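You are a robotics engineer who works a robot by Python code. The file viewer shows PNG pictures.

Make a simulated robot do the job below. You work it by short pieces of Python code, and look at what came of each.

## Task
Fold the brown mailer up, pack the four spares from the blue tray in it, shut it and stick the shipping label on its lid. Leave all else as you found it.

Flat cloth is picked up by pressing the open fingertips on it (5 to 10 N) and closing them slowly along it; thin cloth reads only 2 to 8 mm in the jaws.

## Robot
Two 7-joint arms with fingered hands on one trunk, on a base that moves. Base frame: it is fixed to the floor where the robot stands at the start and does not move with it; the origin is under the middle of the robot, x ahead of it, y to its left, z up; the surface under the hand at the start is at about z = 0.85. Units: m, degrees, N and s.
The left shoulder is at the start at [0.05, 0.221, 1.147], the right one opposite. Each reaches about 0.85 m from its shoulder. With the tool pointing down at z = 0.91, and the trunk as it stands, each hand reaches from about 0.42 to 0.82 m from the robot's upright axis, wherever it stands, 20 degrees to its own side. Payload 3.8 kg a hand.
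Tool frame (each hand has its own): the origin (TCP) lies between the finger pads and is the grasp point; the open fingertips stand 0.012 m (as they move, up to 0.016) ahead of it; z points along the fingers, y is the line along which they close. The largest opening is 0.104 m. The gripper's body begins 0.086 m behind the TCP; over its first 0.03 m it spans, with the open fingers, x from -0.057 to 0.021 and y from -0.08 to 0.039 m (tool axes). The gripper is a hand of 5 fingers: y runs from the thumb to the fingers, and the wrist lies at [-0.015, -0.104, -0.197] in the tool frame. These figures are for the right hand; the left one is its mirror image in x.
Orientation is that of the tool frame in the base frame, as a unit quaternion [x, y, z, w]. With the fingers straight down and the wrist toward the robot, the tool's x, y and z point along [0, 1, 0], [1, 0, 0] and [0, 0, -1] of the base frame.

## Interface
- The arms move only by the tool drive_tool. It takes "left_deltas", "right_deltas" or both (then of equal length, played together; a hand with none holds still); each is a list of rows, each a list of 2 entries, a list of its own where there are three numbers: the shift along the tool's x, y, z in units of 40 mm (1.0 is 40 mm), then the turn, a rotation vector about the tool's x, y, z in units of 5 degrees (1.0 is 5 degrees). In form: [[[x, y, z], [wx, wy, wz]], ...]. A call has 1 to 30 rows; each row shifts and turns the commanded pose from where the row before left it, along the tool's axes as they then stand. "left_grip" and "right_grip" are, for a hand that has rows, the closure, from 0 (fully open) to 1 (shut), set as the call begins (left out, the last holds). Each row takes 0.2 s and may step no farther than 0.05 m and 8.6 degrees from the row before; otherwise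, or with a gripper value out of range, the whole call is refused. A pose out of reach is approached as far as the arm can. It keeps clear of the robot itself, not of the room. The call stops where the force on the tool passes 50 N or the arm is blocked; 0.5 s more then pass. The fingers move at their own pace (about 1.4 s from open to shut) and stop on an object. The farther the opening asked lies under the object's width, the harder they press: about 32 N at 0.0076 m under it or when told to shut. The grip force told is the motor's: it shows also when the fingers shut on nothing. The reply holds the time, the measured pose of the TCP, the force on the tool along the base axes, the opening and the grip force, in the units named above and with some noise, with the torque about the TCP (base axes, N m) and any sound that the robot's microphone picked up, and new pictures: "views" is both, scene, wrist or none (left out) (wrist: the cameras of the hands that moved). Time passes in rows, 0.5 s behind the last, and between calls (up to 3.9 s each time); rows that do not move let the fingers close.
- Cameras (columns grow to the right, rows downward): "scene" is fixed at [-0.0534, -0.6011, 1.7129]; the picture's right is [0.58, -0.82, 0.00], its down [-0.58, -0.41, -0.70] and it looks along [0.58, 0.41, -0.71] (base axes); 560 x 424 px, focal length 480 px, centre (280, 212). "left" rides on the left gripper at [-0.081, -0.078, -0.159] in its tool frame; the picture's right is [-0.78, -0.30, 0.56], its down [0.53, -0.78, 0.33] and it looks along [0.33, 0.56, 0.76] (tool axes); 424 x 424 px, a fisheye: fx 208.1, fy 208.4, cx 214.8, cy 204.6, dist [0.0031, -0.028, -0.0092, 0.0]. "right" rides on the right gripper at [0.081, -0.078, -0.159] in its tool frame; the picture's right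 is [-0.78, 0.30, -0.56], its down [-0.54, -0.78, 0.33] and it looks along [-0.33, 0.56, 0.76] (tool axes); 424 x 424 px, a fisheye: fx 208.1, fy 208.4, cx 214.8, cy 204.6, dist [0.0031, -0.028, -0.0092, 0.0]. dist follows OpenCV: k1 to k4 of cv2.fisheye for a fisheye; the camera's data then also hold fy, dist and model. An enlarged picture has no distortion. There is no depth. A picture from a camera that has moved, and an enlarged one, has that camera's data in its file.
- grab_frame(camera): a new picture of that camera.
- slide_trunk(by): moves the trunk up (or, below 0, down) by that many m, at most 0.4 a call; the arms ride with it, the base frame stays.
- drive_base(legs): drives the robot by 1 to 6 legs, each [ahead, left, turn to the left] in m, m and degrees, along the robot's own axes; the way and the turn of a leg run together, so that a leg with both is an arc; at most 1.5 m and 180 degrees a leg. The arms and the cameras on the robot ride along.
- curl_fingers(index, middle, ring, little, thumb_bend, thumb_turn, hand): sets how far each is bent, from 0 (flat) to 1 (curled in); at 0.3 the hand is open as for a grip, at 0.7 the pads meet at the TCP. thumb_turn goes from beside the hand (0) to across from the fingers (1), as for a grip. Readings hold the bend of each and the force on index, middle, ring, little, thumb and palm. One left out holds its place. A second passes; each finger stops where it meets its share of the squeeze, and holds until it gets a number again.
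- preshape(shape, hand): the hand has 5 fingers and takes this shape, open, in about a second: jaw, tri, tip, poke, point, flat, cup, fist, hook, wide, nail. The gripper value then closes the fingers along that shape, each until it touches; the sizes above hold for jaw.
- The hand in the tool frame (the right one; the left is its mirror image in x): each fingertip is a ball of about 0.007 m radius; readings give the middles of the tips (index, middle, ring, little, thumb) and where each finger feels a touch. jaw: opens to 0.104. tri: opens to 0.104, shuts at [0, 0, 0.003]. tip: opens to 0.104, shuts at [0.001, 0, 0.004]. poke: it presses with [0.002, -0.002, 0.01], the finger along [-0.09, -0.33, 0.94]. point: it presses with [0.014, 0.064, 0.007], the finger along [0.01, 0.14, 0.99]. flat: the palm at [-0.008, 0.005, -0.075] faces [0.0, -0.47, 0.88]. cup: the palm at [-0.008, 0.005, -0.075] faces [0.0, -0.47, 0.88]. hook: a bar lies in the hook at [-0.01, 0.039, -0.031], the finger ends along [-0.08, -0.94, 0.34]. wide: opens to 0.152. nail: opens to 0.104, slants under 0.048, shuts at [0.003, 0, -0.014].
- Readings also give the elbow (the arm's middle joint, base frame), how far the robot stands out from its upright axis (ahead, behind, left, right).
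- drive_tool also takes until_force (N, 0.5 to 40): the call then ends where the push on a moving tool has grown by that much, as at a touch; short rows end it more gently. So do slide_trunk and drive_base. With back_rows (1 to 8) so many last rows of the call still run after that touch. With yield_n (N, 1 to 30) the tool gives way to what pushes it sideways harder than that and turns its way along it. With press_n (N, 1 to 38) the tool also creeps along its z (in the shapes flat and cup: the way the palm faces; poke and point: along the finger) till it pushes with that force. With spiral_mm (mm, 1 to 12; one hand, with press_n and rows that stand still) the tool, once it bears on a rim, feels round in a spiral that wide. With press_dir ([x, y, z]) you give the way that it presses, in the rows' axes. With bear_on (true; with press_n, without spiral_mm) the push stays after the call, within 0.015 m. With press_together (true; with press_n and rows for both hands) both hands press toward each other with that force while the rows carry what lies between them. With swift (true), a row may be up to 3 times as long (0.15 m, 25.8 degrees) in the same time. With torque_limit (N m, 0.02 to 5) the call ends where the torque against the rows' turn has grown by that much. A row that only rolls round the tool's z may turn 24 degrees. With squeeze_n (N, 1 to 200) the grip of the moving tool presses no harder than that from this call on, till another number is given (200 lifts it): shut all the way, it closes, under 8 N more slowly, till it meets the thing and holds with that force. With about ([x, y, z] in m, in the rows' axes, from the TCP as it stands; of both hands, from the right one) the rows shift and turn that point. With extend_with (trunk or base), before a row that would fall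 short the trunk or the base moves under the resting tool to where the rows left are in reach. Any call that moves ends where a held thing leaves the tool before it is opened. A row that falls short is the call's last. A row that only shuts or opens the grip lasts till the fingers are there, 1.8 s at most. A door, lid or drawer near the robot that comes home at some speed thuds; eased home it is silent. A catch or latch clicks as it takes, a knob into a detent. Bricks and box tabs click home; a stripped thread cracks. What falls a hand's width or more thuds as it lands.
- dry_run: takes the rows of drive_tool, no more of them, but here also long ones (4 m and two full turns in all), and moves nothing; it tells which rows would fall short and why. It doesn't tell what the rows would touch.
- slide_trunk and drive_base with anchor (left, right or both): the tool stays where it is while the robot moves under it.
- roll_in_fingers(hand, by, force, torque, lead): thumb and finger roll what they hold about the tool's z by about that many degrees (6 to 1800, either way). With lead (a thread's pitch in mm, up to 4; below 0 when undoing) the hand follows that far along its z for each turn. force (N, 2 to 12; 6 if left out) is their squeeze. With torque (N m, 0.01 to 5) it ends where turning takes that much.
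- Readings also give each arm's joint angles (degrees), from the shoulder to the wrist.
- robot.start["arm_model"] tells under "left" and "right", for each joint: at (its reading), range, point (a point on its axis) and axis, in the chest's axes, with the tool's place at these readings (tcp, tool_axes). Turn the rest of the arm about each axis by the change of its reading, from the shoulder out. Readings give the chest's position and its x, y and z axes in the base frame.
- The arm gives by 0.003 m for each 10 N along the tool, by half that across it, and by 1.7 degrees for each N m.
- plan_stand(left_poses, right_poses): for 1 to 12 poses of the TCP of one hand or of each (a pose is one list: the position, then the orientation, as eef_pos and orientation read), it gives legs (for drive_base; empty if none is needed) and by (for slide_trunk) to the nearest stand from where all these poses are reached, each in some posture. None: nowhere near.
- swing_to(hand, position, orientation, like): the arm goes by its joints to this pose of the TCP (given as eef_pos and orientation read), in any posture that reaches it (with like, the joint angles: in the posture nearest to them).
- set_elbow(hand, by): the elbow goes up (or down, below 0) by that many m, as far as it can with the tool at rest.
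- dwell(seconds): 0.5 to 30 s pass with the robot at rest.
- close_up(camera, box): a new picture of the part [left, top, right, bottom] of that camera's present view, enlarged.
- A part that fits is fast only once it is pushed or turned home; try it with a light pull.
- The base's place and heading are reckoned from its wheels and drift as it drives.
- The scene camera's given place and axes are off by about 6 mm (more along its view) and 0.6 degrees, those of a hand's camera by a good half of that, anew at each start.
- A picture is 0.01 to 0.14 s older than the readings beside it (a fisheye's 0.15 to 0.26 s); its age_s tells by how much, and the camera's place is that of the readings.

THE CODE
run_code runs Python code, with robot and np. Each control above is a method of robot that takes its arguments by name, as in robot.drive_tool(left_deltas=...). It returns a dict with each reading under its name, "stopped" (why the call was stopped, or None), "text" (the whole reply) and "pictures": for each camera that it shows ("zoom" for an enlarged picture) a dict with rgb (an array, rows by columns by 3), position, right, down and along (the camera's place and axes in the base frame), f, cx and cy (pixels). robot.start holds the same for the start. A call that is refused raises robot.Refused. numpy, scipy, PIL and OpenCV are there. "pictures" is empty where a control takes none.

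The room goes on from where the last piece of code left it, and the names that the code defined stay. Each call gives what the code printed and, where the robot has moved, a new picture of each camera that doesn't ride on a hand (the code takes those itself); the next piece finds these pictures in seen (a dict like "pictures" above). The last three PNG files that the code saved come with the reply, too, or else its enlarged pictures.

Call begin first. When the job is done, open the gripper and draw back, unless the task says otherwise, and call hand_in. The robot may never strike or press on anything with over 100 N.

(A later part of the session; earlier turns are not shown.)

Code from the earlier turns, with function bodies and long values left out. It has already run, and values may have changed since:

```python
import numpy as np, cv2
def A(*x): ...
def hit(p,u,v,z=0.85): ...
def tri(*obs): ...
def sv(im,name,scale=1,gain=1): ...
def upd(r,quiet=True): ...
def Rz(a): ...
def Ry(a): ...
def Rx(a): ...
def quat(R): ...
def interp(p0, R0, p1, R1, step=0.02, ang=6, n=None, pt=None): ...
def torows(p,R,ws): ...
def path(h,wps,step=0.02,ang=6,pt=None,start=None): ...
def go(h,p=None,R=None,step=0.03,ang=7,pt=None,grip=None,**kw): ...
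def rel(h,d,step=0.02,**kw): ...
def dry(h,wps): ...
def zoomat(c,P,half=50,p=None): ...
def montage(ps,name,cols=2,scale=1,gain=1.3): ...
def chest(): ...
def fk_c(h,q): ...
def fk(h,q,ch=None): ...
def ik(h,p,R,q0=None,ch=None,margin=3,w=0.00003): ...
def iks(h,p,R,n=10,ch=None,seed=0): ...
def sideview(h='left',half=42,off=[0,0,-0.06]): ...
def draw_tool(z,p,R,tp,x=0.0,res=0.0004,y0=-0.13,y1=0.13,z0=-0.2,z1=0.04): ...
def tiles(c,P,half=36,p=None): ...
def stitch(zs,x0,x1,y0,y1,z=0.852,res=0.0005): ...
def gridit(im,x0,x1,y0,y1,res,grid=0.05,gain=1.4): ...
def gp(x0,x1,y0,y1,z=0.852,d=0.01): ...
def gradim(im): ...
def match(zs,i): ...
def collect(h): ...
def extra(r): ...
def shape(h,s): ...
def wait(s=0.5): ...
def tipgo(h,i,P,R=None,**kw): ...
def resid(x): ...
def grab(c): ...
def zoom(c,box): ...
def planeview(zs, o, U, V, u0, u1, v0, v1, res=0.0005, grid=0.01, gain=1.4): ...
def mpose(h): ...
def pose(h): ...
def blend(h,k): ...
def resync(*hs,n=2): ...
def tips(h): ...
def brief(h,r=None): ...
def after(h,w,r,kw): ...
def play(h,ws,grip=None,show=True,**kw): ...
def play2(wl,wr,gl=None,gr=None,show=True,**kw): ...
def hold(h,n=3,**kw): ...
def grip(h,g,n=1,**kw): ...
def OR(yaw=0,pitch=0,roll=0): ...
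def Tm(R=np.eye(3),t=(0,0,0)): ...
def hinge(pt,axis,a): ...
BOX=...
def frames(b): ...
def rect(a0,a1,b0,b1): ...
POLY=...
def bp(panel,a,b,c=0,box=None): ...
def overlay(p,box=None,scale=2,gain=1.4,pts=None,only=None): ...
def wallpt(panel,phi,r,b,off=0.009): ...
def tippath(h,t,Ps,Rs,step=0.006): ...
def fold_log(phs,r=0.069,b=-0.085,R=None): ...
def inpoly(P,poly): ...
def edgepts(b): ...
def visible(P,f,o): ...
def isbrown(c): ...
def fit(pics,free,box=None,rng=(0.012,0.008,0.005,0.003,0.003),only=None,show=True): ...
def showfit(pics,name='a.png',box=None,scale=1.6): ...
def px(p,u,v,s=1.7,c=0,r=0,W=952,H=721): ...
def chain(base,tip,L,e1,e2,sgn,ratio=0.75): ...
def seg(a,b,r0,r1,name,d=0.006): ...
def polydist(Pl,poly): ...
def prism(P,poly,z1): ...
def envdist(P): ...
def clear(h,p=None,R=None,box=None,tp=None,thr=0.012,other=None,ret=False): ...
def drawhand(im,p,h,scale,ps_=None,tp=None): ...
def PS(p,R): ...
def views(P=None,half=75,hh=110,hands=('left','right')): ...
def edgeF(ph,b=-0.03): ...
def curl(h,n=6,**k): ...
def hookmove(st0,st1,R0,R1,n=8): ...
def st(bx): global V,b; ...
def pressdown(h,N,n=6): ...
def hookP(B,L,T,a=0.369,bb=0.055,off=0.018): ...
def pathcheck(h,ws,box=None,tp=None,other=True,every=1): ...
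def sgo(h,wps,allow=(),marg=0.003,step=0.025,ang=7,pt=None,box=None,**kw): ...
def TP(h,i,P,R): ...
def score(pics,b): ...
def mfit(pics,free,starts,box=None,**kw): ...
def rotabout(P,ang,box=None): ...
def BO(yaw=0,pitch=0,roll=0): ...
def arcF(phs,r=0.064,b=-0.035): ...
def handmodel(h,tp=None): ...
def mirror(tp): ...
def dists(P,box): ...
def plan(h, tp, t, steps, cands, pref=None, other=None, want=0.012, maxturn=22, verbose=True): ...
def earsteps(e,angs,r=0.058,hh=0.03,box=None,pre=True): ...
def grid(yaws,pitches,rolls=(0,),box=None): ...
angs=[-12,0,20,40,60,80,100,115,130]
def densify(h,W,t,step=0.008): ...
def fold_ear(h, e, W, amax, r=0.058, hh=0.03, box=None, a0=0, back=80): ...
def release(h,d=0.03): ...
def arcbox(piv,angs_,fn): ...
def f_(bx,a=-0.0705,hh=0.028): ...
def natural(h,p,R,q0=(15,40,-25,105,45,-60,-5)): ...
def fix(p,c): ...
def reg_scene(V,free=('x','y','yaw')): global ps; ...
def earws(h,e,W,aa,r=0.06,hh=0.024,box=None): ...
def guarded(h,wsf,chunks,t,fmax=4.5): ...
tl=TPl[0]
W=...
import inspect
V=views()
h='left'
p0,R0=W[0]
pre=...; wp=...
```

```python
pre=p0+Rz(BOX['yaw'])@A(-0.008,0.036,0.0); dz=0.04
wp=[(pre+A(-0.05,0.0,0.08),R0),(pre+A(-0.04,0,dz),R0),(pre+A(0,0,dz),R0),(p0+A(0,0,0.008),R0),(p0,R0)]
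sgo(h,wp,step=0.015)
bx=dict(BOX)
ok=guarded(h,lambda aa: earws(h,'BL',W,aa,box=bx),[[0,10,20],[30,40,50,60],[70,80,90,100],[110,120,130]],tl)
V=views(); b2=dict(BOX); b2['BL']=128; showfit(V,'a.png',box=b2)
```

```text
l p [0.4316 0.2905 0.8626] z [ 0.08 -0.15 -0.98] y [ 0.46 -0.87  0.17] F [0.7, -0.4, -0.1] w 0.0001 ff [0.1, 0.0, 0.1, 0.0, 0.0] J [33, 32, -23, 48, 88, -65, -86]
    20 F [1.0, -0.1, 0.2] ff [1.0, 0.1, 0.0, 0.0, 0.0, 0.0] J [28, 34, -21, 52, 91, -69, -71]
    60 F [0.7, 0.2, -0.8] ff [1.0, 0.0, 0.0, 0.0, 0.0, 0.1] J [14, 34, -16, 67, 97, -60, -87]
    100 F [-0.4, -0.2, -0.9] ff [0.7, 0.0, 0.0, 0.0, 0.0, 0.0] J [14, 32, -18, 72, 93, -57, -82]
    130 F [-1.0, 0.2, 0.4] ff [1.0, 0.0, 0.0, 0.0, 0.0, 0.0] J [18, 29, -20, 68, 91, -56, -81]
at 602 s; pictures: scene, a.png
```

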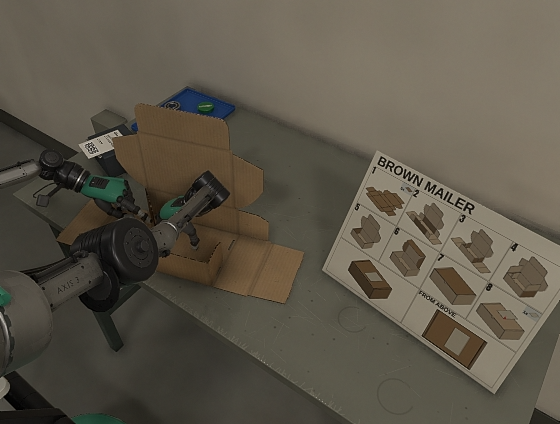

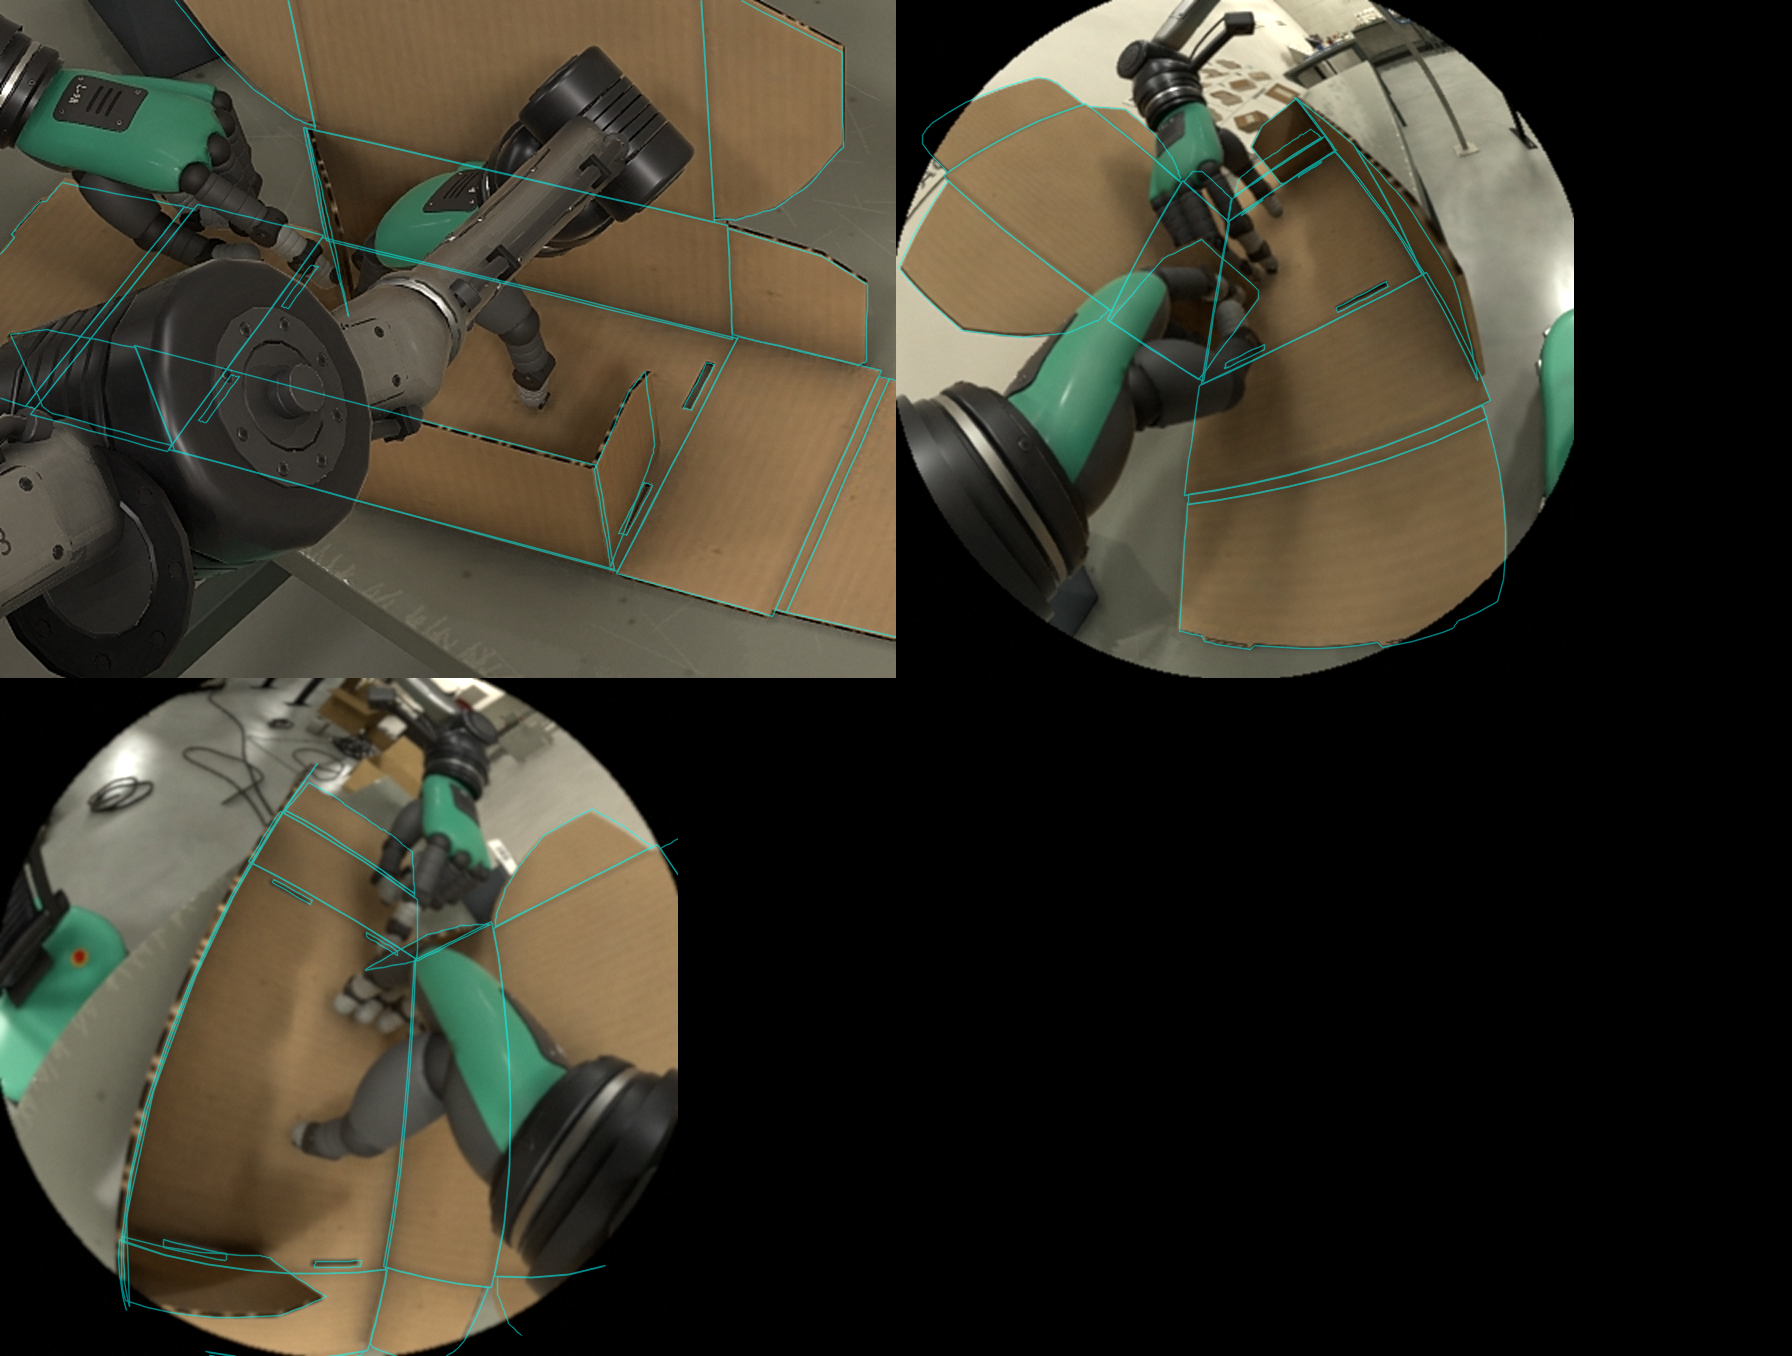

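```python
ok=guarded(h,lambda aa: earws(h,'BL',W,aa,box=bx),[[133],[120,100,80,70]],tl)
V=views(); BOX.update(mfit(V,['BL','B','L','F'],[{'BL':85},{'BL':95},{'BL':102}])); showfit(V,'a.png')
```

```text
133 F [0.5, -0.1, 0.6] ff [0.9, 0.0, 0.0, 0.0, 0.0, 0.0] J [18, 28, -21, 68, 91, -56, -81]
    70 F [0.4, -0.4, -0.3] ff [0.0, 0.1, 0.0, 0.1, 0.0, 0.0] J [13, 34, -16, 69, 96, -60, -86]
mfit {'BL': 91.1, 'B': 84.4, 'L': -1.2, 'F': 91.3} [446, 446, 446]
at 605 s; pictures: scene, a.png
```

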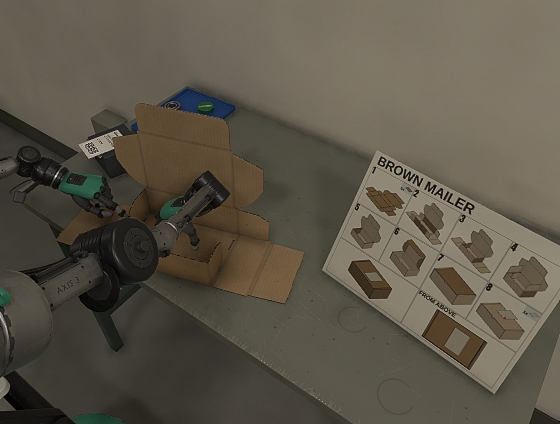

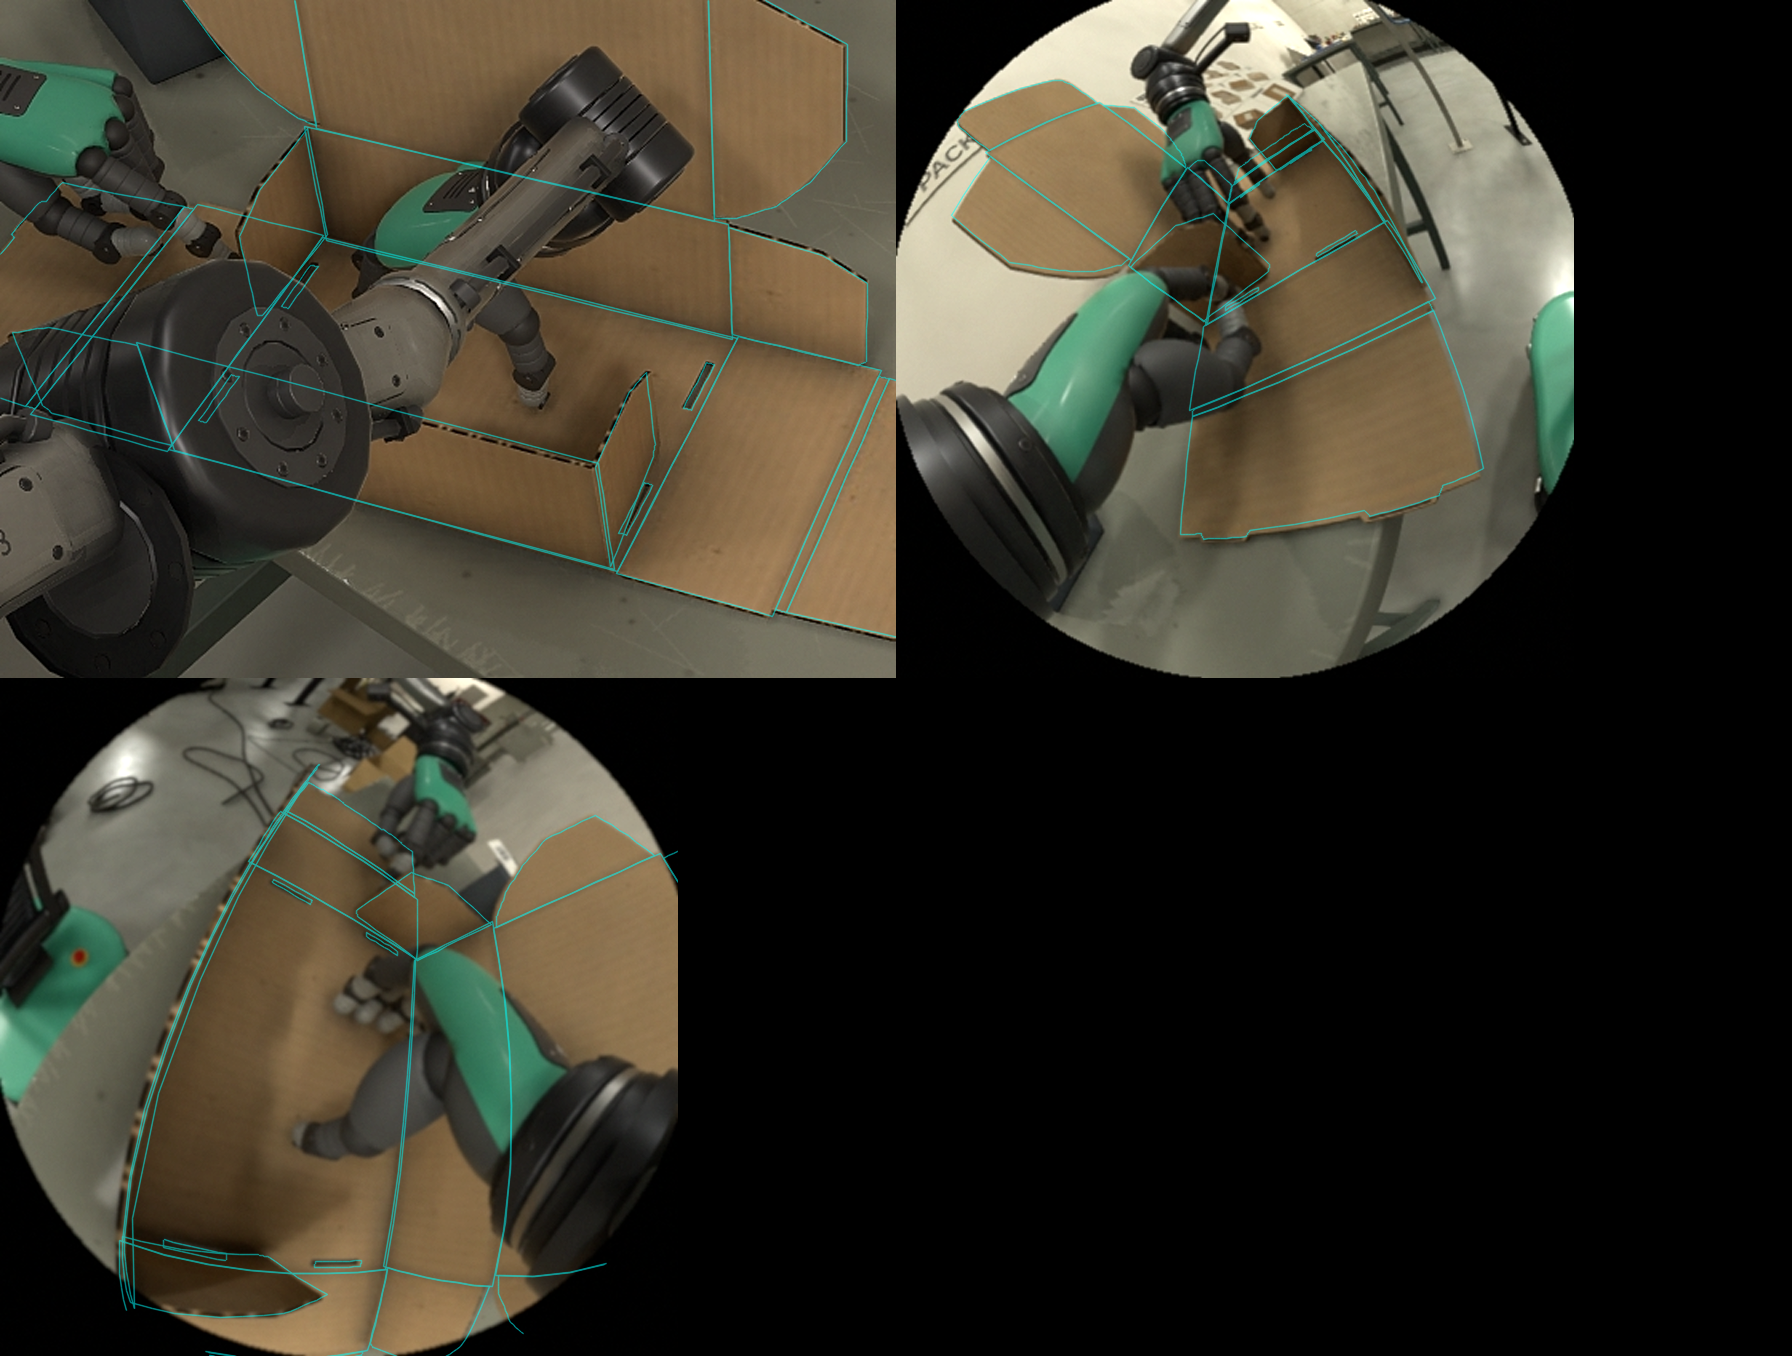

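```python
p,R=pose(h)
sgo(h,[(p+Rz(BOX['yaw'])@A(0,0.01,0.03),R),(p+Rz(BOX['yaw'])@A(-0.03,0.03,0.09),BO(-70,15))],allow=('BL',))
wait()
V=views(); BOX.update(mfit(V,['x','y','yaw','BL','B','L','F','FL','FR'],[{}]))
z=zoomat('left',bp('FL',-0.1,0.14),70)
showfit([V[1],z],'a.png')
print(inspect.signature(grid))
for n,pl in POLY:
    if n in('FL','SL','IL','PL','DL','T','L'): print(n,np.round(pl,4).tolist())
```

```text
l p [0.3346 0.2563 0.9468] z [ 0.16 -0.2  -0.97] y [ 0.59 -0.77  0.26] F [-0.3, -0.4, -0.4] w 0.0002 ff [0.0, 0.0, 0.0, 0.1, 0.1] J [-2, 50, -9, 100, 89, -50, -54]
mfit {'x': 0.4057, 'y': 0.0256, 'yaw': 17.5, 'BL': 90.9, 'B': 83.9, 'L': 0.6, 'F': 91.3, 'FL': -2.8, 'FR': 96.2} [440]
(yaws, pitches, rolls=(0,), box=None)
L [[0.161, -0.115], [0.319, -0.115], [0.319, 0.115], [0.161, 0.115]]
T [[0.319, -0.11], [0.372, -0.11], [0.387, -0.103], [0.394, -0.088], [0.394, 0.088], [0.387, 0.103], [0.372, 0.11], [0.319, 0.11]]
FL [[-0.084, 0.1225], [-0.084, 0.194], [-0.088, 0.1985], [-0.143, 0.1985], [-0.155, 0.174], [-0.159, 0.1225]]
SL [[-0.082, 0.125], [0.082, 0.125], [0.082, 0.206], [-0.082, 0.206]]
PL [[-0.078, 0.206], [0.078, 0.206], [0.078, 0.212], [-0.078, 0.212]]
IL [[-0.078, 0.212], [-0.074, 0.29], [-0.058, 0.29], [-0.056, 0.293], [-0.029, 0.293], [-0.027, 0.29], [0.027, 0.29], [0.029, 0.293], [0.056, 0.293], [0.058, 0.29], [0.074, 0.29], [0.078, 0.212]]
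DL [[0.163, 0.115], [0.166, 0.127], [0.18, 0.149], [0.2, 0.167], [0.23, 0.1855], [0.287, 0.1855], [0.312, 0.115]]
at 607 s; pictures: scene, a.png
```

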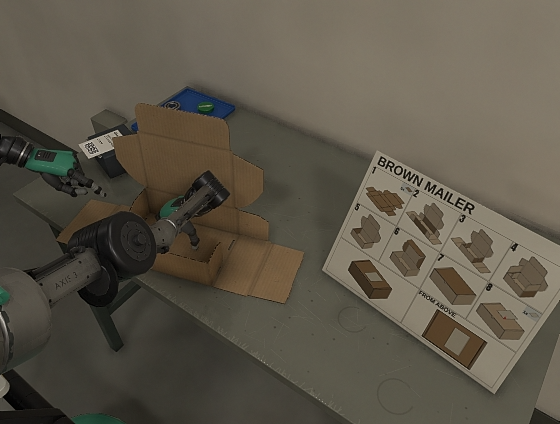

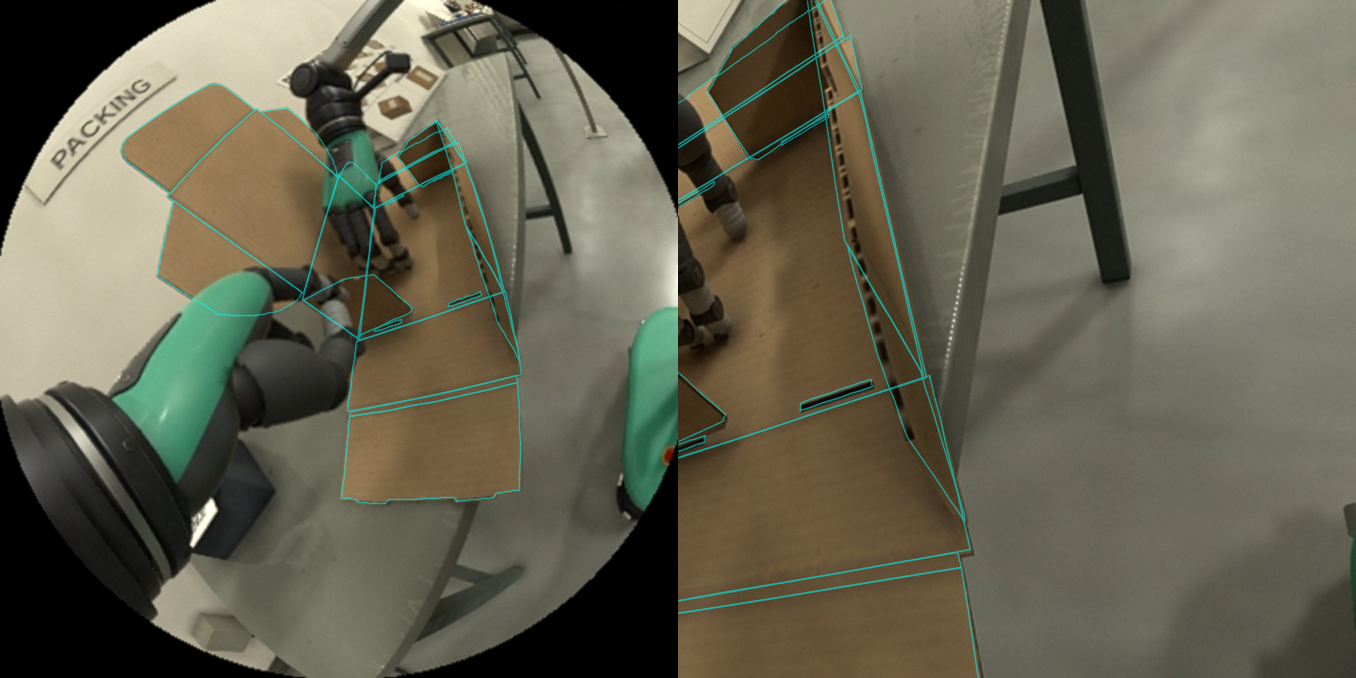

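```python
BOX['F']=90.3; BOX['FL']=-1
h='left'; tp=tips(h) if False else None
cands=grid(range(-90,-9,10),range(0,41,10),(-15,0,15))
W=plan(h,None,tl,earsteps('FL',angs,0.06,0.024),cands,pref=lambda c: ((c[0]+60)/40)**2*0.2+((c[1]-15)/30)**2*0.2+(c[2]/15)**2*0.1,other=pose('right'))
p,R=pose(h); p0,R0=W[0]
wp=[(p0+A(0,0.02,0.11),R0),(p0+A(-0.012,0.0,0.09),R0),(p0+A(-0.01,0,0.02),R0),(p0,R0)]
print(np.round(p0,3)); print(dry(h,wp+W[1:]))
ws=path(h,wp,0.01,7); best=pathcheck(h,ws,None)
print({n:(round(v[0]*1000),v[1],v[2]) for n,v in best.items() if v[0]<0.03},len(ws))
```

```text
0 (-60, 20, 0) 0.0 {}
1 (-60, 20, 0) 0.0 {}
2 (-60, 20, 0) 0.0 {}
3 (-60, 20, 0) 0.0 {}
4 (-60, 20, 0) 0.0 {}
5 (-60, 20, 0) 0.0 {}
6 (-60, 20, 0) 0.0 {}
7 (-60, 20, 0) 0.0 {}
8 (-70, 20, 0) 0.0 {}
[0.221 0.217 0.853]
every row is in reach
left fingertips at the last pose, as now bent (base frame): [[0.351, 0.103, 0.875], [0.317, 0.185, 0.904], [0.326, 0.198, 0.909], [0.335, 0.206, 0.913], [0.323, 0.131, 0.889]]
{'FL': (12, 'idx3', 26), 'SL': (22, 'idx3', 26)} 27
at 607 s; pictures: scene
```

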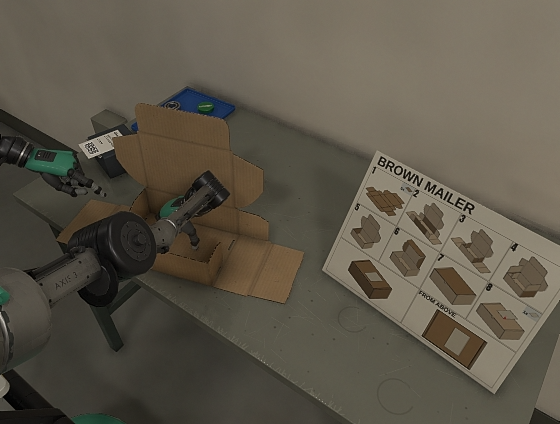

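```python
sgo(h,wp,step=0.02)
bx=dict(BOX)
ok=guarded(h,lambda aa: earws(h,'FL',W,aa,box=bx),[[0,10,20],[30,40,50,60],[70,80,90,100],[110,120,130]],tl,fmax=3)
if ok:
    guarded(h,lambda aa: earws(h,'FL',W,aa,box=bx),[[134],[120,100,80,70]],tl)
    V=views(); BOX.update(mfit(V,['FL','F','FR'],[{'FL':85},{'FL':95},{'FL':102}]))
else: V=views()
showfit(V,'a.png')
```

```text
l p [0.2206 0.2178 0.853 ] z [ 0.26 -0.23 -0.94] y [ 0.69 -0.63  0.35] F [0.2, -0.1, 0.0] w 0.0002 ff [0.1, 0.1, 0.1, 0.0, 0.0] J [-32, 41, -4, 109, 88, -26, -67]
    20 F [-1.4, -1.1, 0.5] ff [1.1, 0.0, 0.1, 0.0, 0.0, 0.0] J [-26, 41, -6, 105, 89, -29, -66]
    60 F [0.0, 0.2, -0.2] ff [0.8, 0.0, 0.0, 0.0, 0.1, 0.0] J [-16, 40, -11, 99, 85, -31, -61]
    100 F [0.3, 1.0, -0.2] ff [0.7, 0.0, 0.0, 0.1, 0.0, 0.1] J [-10, 36, -16, 98, 75, -30, -53]
    130 F [-0.1, 0.1, 0.2] ff [1.1, 0.0, 0.1, 0.0, 0.0, 0.1] J [-2, 35, -20, 92, 83, -39, -64]
    134 F [0.1, 1.7, 0.1] ff [1.1, 0.1, 0.1, 0.0, 0.0, 0.1] J [-2, 35, -20, 92, 82, -38, -63]
    70 F [0.5, 0.5, -0.5] ff [0.0, 0.1, 0.1, 0.0, 0.0, 0.1] J [-13, 41, -14, 99, 82, -30, -57]
mfit {'FL': 91.0, 'F': 92.4, 'FR': 96.2} [388, 388, 387]
at 621 s; pictures: scene, a.png
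```

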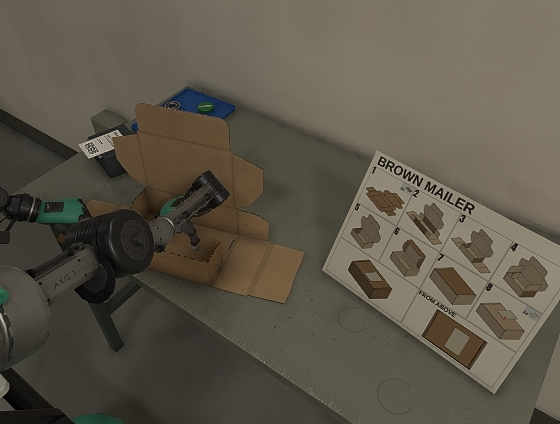

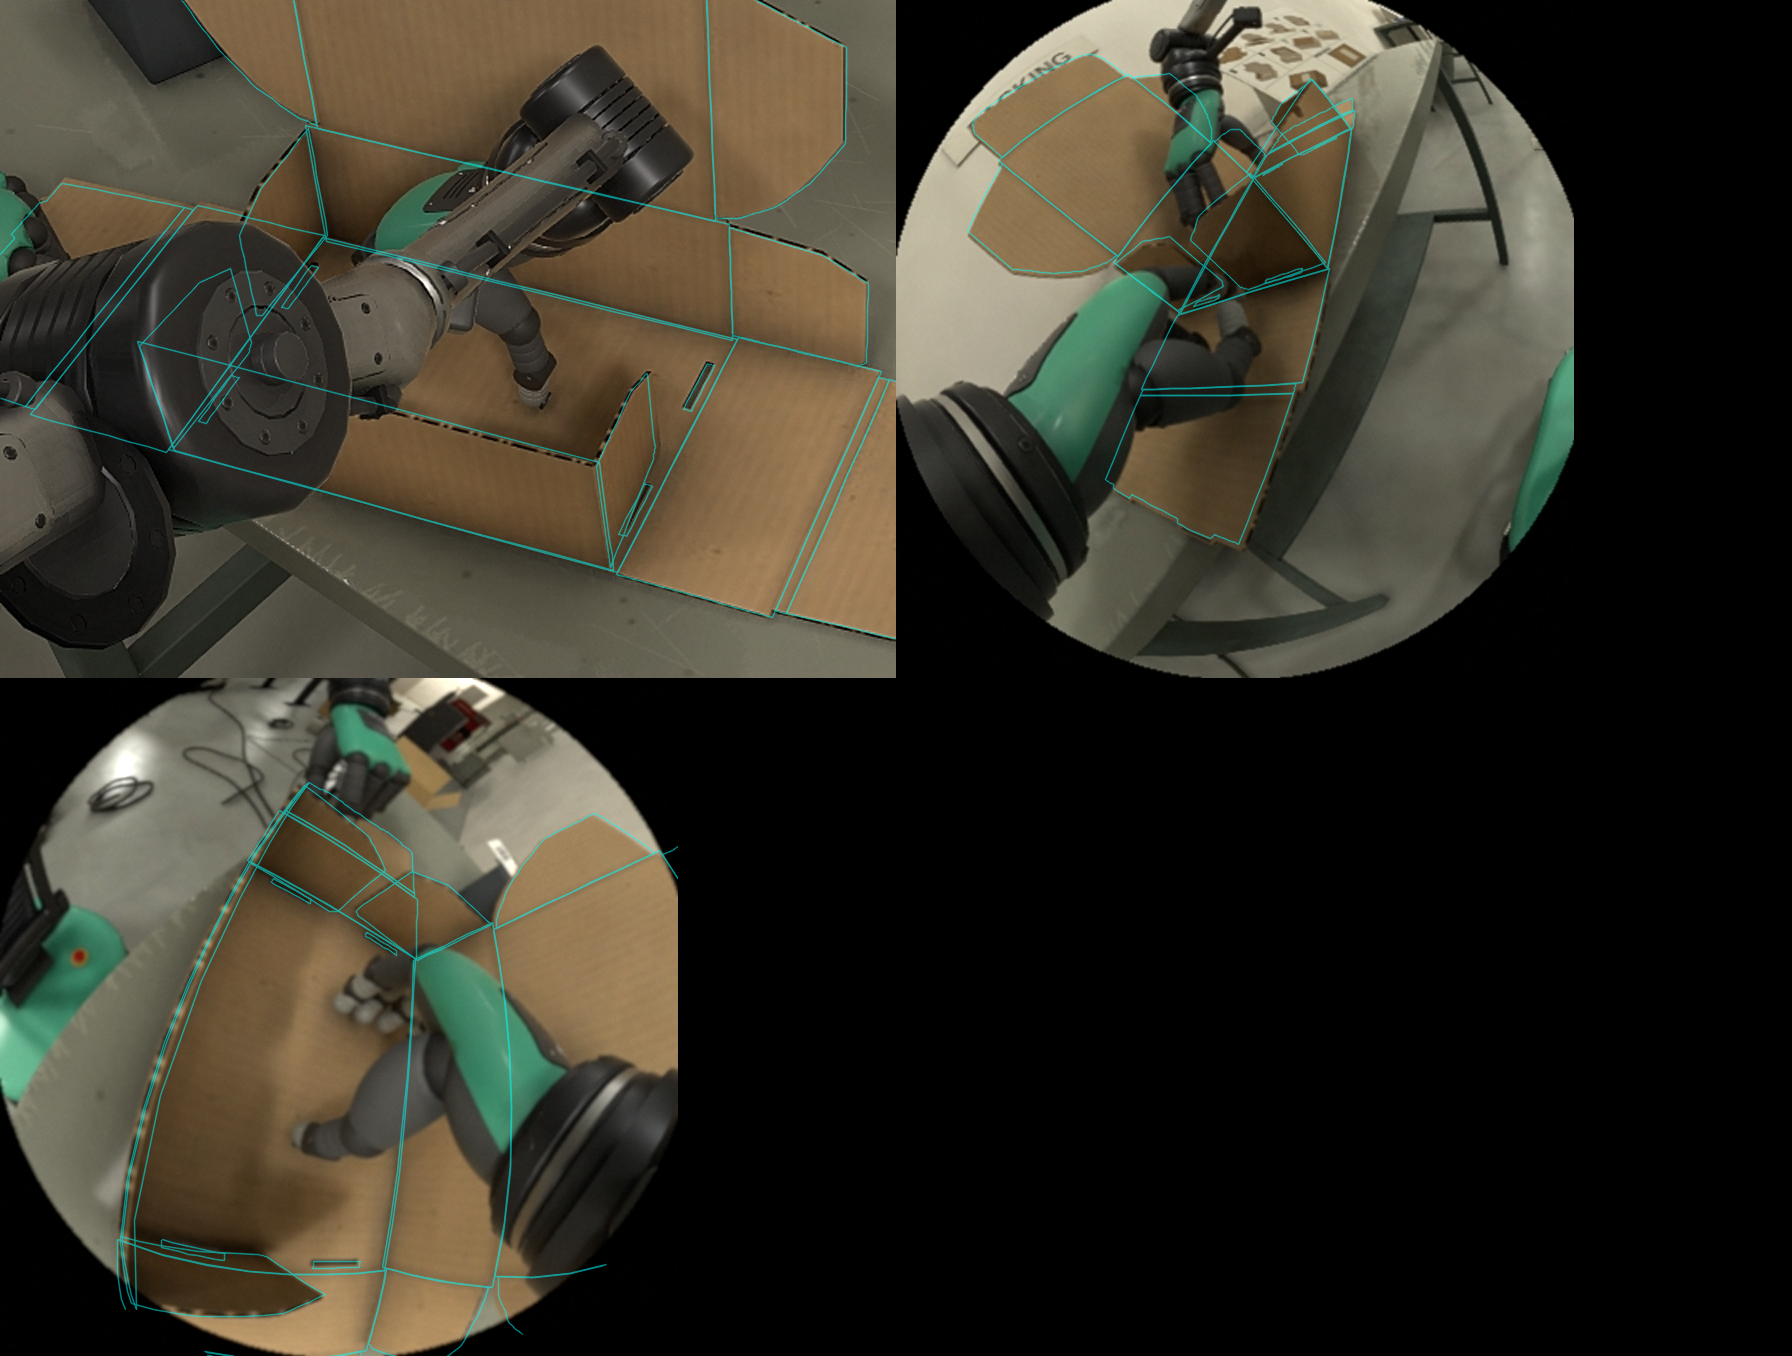

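```python
BOX['F']=91.2
h='left'; p,R=pose(h)
print(np.round(tips(h),3) if True else '')
for o in [(-60,10),(-80,10),(-90,0),(-80,-10),(-90,20),(-100,10)]:
    R=BO(*o)
    for Fa in (91,85):
        b2=dict(BOX); b2['F']=Fa
        P=bp('F',-0.0805-0.071,0.085,0.0072,b2)
        print(o,Fa,clear(h,P-R@tl,R,box=b2,other=pose('right')))
```

```text
[[0.334 0.161 0.876]
 [0.288 0.235 0.906]
 [0.294 0.249 0.911]
 [0.302 0.259 0.914]
 [0.303 0.184 0.891]]
(-60, 10) 91 F:idx3 -2,idx2 -1,th3 10
(-60, 10) 85 F:idx3 -2,idx2 0,th3 10
(-80, 10) 91 F:idx3 -1,idx2 1,th3 3 | FL:th3 5
(-80, 10) 85 F:idx3 -1,idx2 2,th3 4 | FL:th3 6
(-90, 0) 91 F:idx3 0,idx2 2,th3 9 | FL:th3 11
(-90, 0) 85 F:idx3 -1,idx2 4,th3 10 | FL:th3 12
(-80, -10) 91 F:idx3 -1,idx2 2
(-80, -10) 85 F:idx3 -1,idx2 4
(-90, 20) 91 F:th3 -2,idx3 0,idx2 1 | FL:th3 -1,mid2 8,mid1 8
(-90, 20) 85 F:th3 -1,idx3 -1,idx2 2 | FL:th3 -1,mid2 6,mid1 6
(-100, 10) 91 F:idx3 0,idx2 3,th3 6 | FL:th3 6
(-100, 10) 85 F:idx3 0,idx2 4,th3 8 | FL:th3 6,mid2 9,mid1 9
at 621 s; pictures: none, as the robot has not moved
```

```python
R=BO(-80,-10)
def Pf(Fa,hh=0.071):
    b2=dict(BOX); b2['F']=Fa; return bp('F',-0.0805-hh,0.085,0.0072,b2)
p,R1=pose(h)
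P0=Pf(101)
sgo(h,[(p+A(0,0.01,0.09),R1),(P0+A(0,0,0.04)-R@tl,R),(P0-R@tl,R)],step=0.02)
play(h,tippath(h,tl,[Pf(a_) for a_ in (95,90,86,84)],R,step=0.003))
play(h,tippath(h,tl,[Pf(98),Pf(98)+A(0,0,0.05)],R,step=0.01))
sgo(h,[(A(0.30,0.25,0.97),BO(-65,15))]); wait()
V=views(); z=zoomat('left',bp('F',-0.15,0.1),60); z2=zoomat('right',bp('F',-0.15,-0.03),70)
BOX.update(mfit(V+[z,z2],['FL','F','FR','BL','B','L'],[{'F':87},{'F':90}]))
showfit([V[0],V[1],z,z2],'a.png',scale=1.5)
```

```text
l p [0.307  0.1496 0.9288] z [-0.08  0.16 -0.98] y [ 0.45 -0.87 -0.18] F [0.0, 0.2, -0.6] w 0.0958 ff [0.0, 0.0, 0.0, 0.1, 0.1] J [20, 40, -35, 105, 56, -72, -28]
l p [0.2873 0.1456 0.9347] z [-0.08  0.16 -0.98] y [ 0.46 -0.87 -0.18] F [-0.3, 0.4, -0.2] w 0.0 ff [0.8, 0.0, 0.1, 0.0, 0.1] J [18, 42, -35, 110, 55, -72, -24]
l p [0.3027 0.1494 0.9811] z [-0.08  0.16 -0.98] y [ 0.45 -0.87 -0.18] F [-0.4, 1.1, 0.0] w 0.096 ff [0.1, 0.0, 0.0, 0.1, 0.1] J [23, 42, -33, 111, 59, -78, -23]
l p [0.2981 0.248  0.9692] z [ 0.17 -0.19 -0.97] y [ 0.65 -0.71  0.26] F [0.0, -0.2, -0.7] w 0.096 ff [0.0, 0.0, 0.0, 0.0, 0.0] J [-16, 55, -1, 114, 84, -44, -43]
mfit {'FL': 88.7, 'F': 88.5, 'FR': 96.5, 'BL': 89.9, 'B': 84.0, 'L': -0.1} [580, 580]
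at 630 s; pictures: scene, a.png
```

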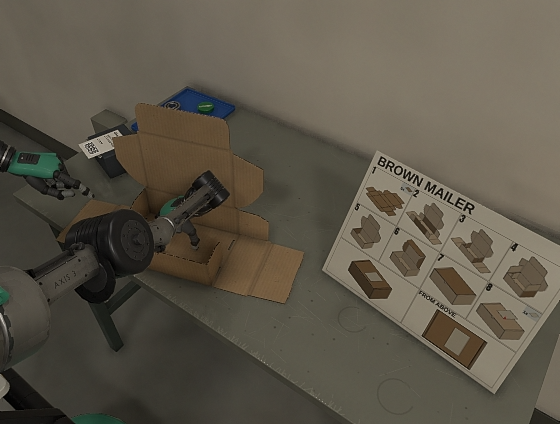

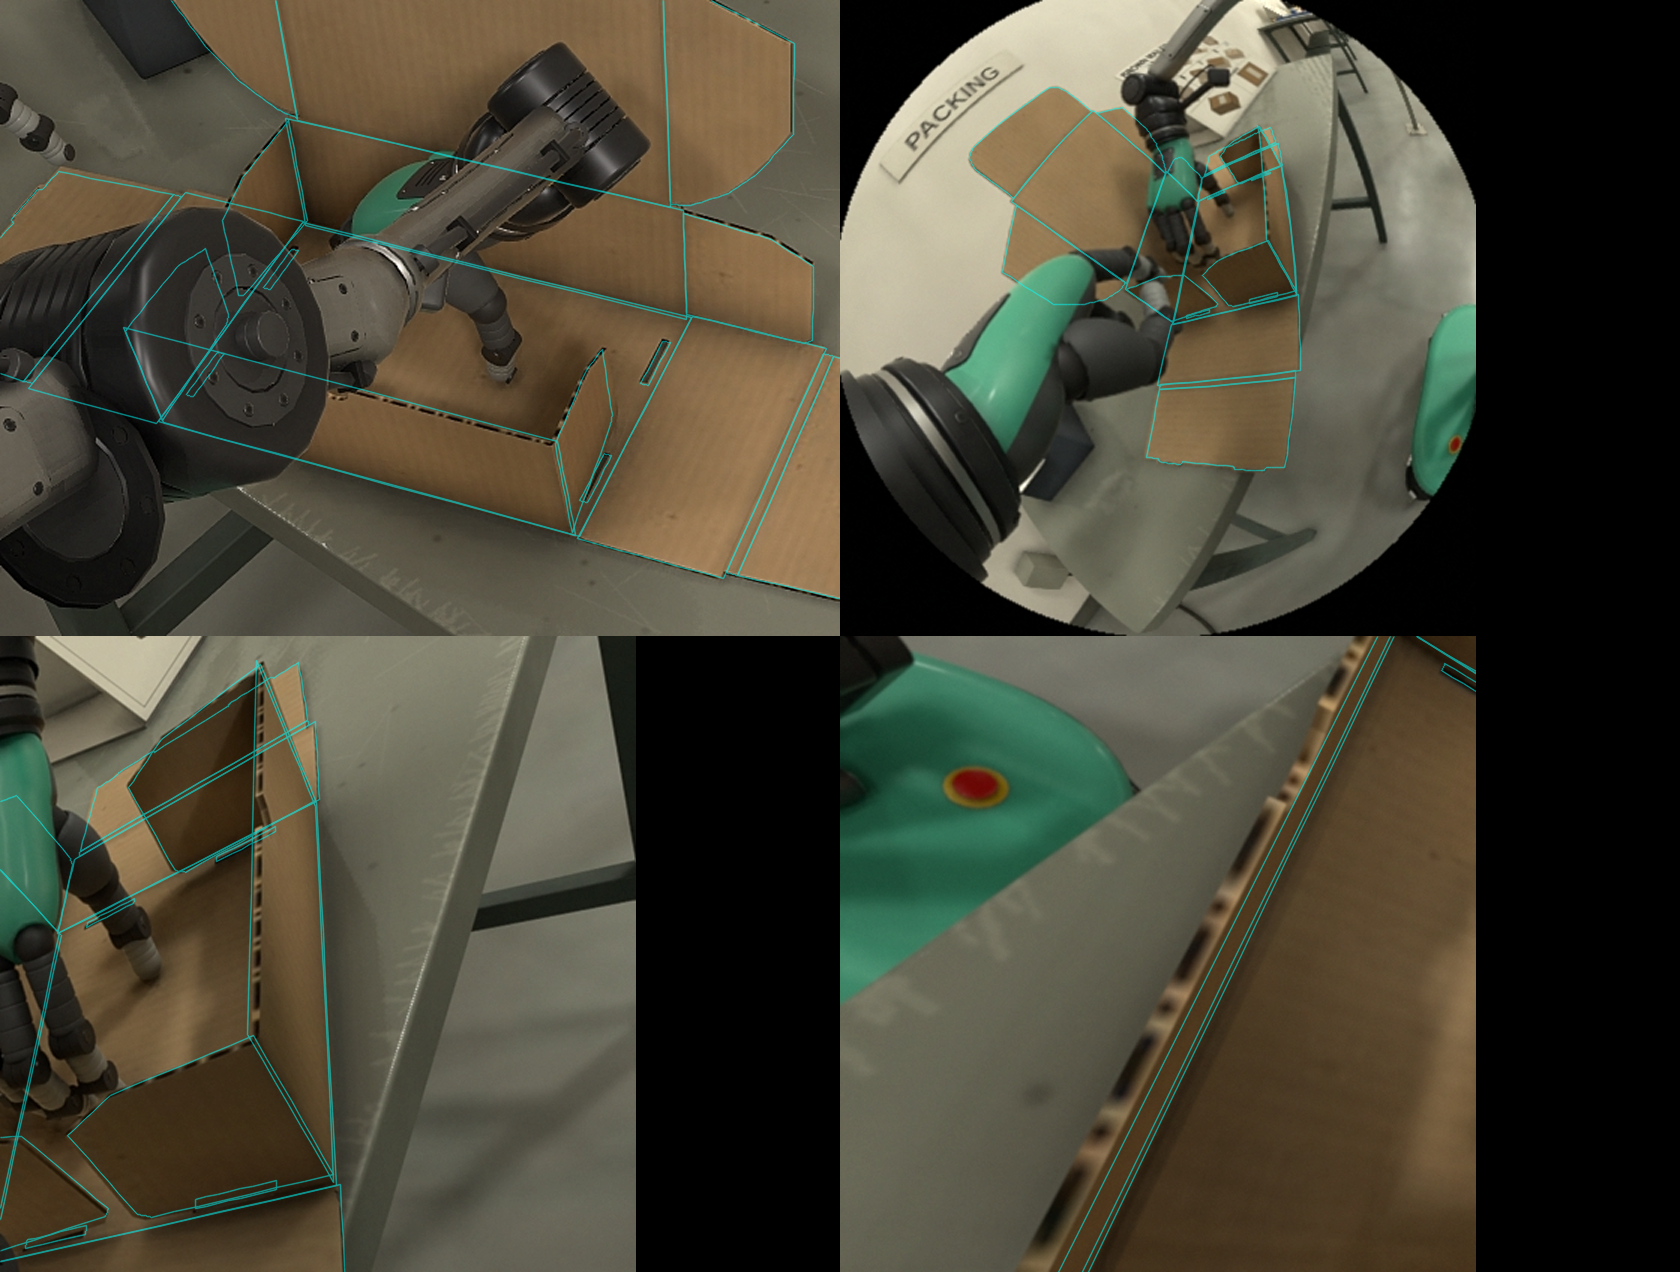

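```python
BOX['F']=88
p,R=pose('right'); pm,Rm=mpose('right')
f=frames(BOX)['floor']; print('now',np.round(np.linalg.inv(f)@np.r_[pm,1],4))
b2=dict(BOX); b2.update(SL=90,PL=45,IL=45)
for a0,b0 in [(0.014,-0.04),(0.014,-0.05),(0.025,-0.045),(0.025,-0.055),(0.01,-0.035)]:
    P=bp('floor',a0,b0,0.0125)
    print(a0,b0,clear('right',P,BO(80,0),box=b2,thr=0.03))
```

```text
now [0.0153 0.0018 0.0103 1.    ]
0.014 -0.04 table:idx3 4,mid3 4,th3 5,ring3 7 | floor:idx3 1,mid3 1,th3 3,ring3 4 | B:lit3 11,lit2 12,lit1 15,palm 24 | L:lit1 18,palm 20,lit2 20 | IL:mid1 27 | FR:th3 19,th2 19,th1 22 | DR:wrist 24
0.014 -0.05 table:idx3 4,mid3 4,th3 5,ring3 7 | floor:idx3 1,mid3 1,th3 3,ring3 4 | B:lit3 11,lit2 12,lit1 15,palm 24 | L:lit1 18,palm 20,lit2 20 | FR:th3 9,th2 9,th1 13 | SR:th3 24 | DR:wrist 24
0.025 -0.045 table:idx3 4,mid3 4,th3 5,ring3 7 | floor:idx3 1,mid3 1,th3 3,ring3 4 | B:lit3 0,lit2 1,lit1 4,ring3 14 | L:lit1 7,palm 9,lit2 11,ring1 21 | FR:th3 19,th2 19,th1 22 | SR:th3 28 | DR:wrist 13
0.025 -0.055 table:idx3 4,mid3 4,th3 5,ring3 7 | floor:idx3 1,mid3 1,th3 3,ring3 4 | B:lit3 0,lit2 1,lit1 4,ring3 14 | L:lit1 7,palm 9,lit2 11,ring1 21 | FR:th3 12,th2 12,th1 14 | SR:th3 19 | DR:wrist 13,palm 30
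0.01 -0.035 table:idx3 4,mid3 4,th3 5,ring3 7 | floor:idx3 1,mid3 1,th3 3,ring3 4 | B:lit3 15,lit2 16,lit1 19,palm 27 | L:lit1 22,lit2 24,palm 24 | IL:mid1 23,mid2 28 | FR:th3 23,th2 23,th1 26 | DR:wrist 28
at 630 s; pictures: none, as the robot has not moved
```

```python
release('right',0.006)
P=bp('floor',0.012,-0.044,0.0125)
sgo('right',[(P+A(0,0,0.006),BO(80,0)),(P+A(0,0,0.001),BO(80,0))],allow=('floor','table'),step=0.012)
pressdown('right',22); brief('right')
def sidebox(s,S_,phi,box=None):
    b2=dict(BOX if box is None else box); b2['S'+s]=S_; b2['P'+s]=phi/2; b2['I'+s]=phi/2; return b2
def sidept(s,S_,phi,a0,bb=0.27,off=0.009,box=None):
    return bp('I'+s,a0,(1 if s=='L' else -1)*bb,-off,sidebox(s,S_,phi,box))
seq=[(0,0,-0.06),(8,7,-0.06),(20,17,-0.058),(38,33,-0.055),(55,33,-0.05),(72,33,-0.045),(90,33,-0.04),(90,60,-0.035),(90,85,-0.03)]
al={'IL':['idx3','idx2']}
steps=[(sidept('L',0,0,-0.06,off=0.024),sidebox('L',0,0),{})]+[(sidept('L',*q),sidebox('L',q[0],q[1]),al) for q in seq[1:]]
cands=grid(range(-100,-9,10),range(10,91,10),(-30,-15,0,15,30))
W=plan('left',None,tl,steps,cands,pref=lambda c: ((c[0]+65)/40)**2*0.2+((c[1]-45)/40)**2*0.2+(c[2]/15)**2*0.1,other=pose('right'),want=0.008)
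print(np.round([s[0] for s in steps],3))
print(dry('left',W))
```

```text
r p [ 0.431  -0.0135  0.8663] z [-0.   -0.01 -1.  ] y [-0.13  0.99 -0.01] F [0.2, -0.1, -0.8] w 0.0788 ff [0.1, 0.0, 0.1, 0.1, 0.0] J [56, -3, -42, 19, 73, -70, -94]
  >> right hand out of reach, approached as far as the arm can: row 1 (row 1: the arm is stretched; short by 0.0 m and 0.0 degrees)
r p [ 0.4308 -0.0127  0.8635] z [ 0.    0.01 -1.  ] y [-0.13  0.99  0.01] F [0.5, -0.5, 7.9] w 0.0778 ff [0.7, 6.1, 0.0, 0.0, 0.7] J [58, -5, -41, 14, 74, -69, -98]
r p [ 0.4308 -0.0127  0.8635] z [ 0.    0.01 -1.  ] y [-0.13  0.99  0.01] F [0.5, -0.5, 7.9] w 0.0778 ff [0.7, 6.1, 0.0, 0.0, 0.7] J [58, -5, -41, 14, 74, -69, -98]
0 (-40, 60, 0) 0.2 {}
1 (-50, 60, 0) 0.1 {}
2 (-60, 50, 0) 0.0 {}
3 (-60, 50, 0) 0.0 {}
4 (-60, 50, 0) 0.0 {}
5 (-60, 50, 0) 0.0 {}
6 (-60, 40, 0) 0.0 {}
7 (-60, 30, 0) 0.0 {}
8 (-60, 20, 0) 0.1 {}
[[0.267 0.265 0.828]
 [0.267 0.264 0.871]
 [0.273 0.254 0.911]
 [0.287 0.218 0.958]
 [0.303 0.185 0.981]
 [0.32  0.148 0.993]
 [0.338 0.107 0.991]
 [0.35  0.087 0.974]
 [0.358 0.077 0.95 ]]
every row is in reach
left fingertips at the last pose, as now bent (base frame): [[0.357, 0.076, 0.949], [0.31, 0.151, 0.979], [0.316, 0.165, 0.983], [0.323, 0.175, 0.987], [0.325, 0.099, 0.964]]
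at 635 s; pictures: scene
```

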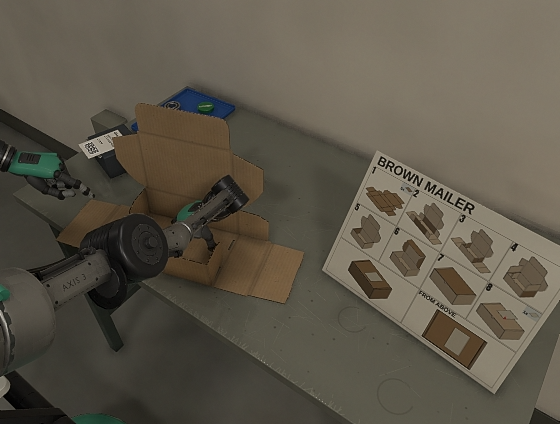

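```python
release('right',0.0)
print(chest()[0])
r=robot.slide_trunk(by=-0.04,anchor='both'); upd(r); print(r['stopped']); resync('left'); resync('right'); print(chest()[0])
brief('right'); brief('left')
sgo('right',[(P+A(0,0,0.001),BO(80,0))],allow=('floor','table'),step=0.012)
pressdown('right',22); brief('right')
V=views(); BOX.update(mfit(V,['x','y','yaw','FL','F','FR','BL','B','L'],[{}])); showfit(V,'a.png',scale=1.4)
```

```text
[-0.1283  0.0003  1.3372]
None
[-0.1239  0.0006  1.2993]
r p [ 0.4291 -0.0125  0.8772] z [-0. -0. -1.] y [-0.13  0.99 -0.  ] F [-0.7, -0.1, -0.5] w 0.0795 ff [0.0, 0.0, 0.0, 0.1, 0.1] J [53, 7, -47, 44, 75, -75, -79]
l p [0.2999 0.2478 0.9685] z [ 0.17 -0.19 -0.97] y [ 0.65 -0.71  0.26] F [0.1, 0.3, -0.2] w 0.096 ff [0.1, 0.1, 0.1, 0.0, 0.0] J [-18, 58, 5, 119, 84, -46, -38]
r p [ 0.4308 -0.0132  0.8654] z [-0. -0. -1.] y [-0.13  0.99 -0.  ] F [-0.9, -0.3, 1.1] w 0.0793 ff [0.0, 0.8, 0.1, 0.0, 0.1] J [53, 5, -47, 40, 75, -74, -82]
r p [ 0.4316 -0.012   0.863 ] z [ 0.01  0.01 -1.  ] y [-0.14  0.99  0.01] F [-3.6, -3.0, 23.9] w 0.0793 ff [2.1, 12.6, 0.0, 0.0, 9.1] J [54, 4, -46, 38, 76, -73, -84]
r p [ 0.4316 -0.012   0.863 ] z [ 0.01  0.01 -1.  ] y [-0.14  0.99  0.01] F [-3.6, -3.0, 23.9] w 0.0793 ff [2.1, 12.6, 0.0, 0.0, 9.1] J [54, 4, -46, 38, 76, -73, -84]
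mfit {'x': 0.4069, 'y': 0.0261, 'yaw': 17.3, 'FL': 91.0, 'F': 87.6, 'FR': 95.7, 'BL': 89.9, 'B': 85.3, 'L': -1.1} [483]
at 643 s; pictures: scene, a.png
```

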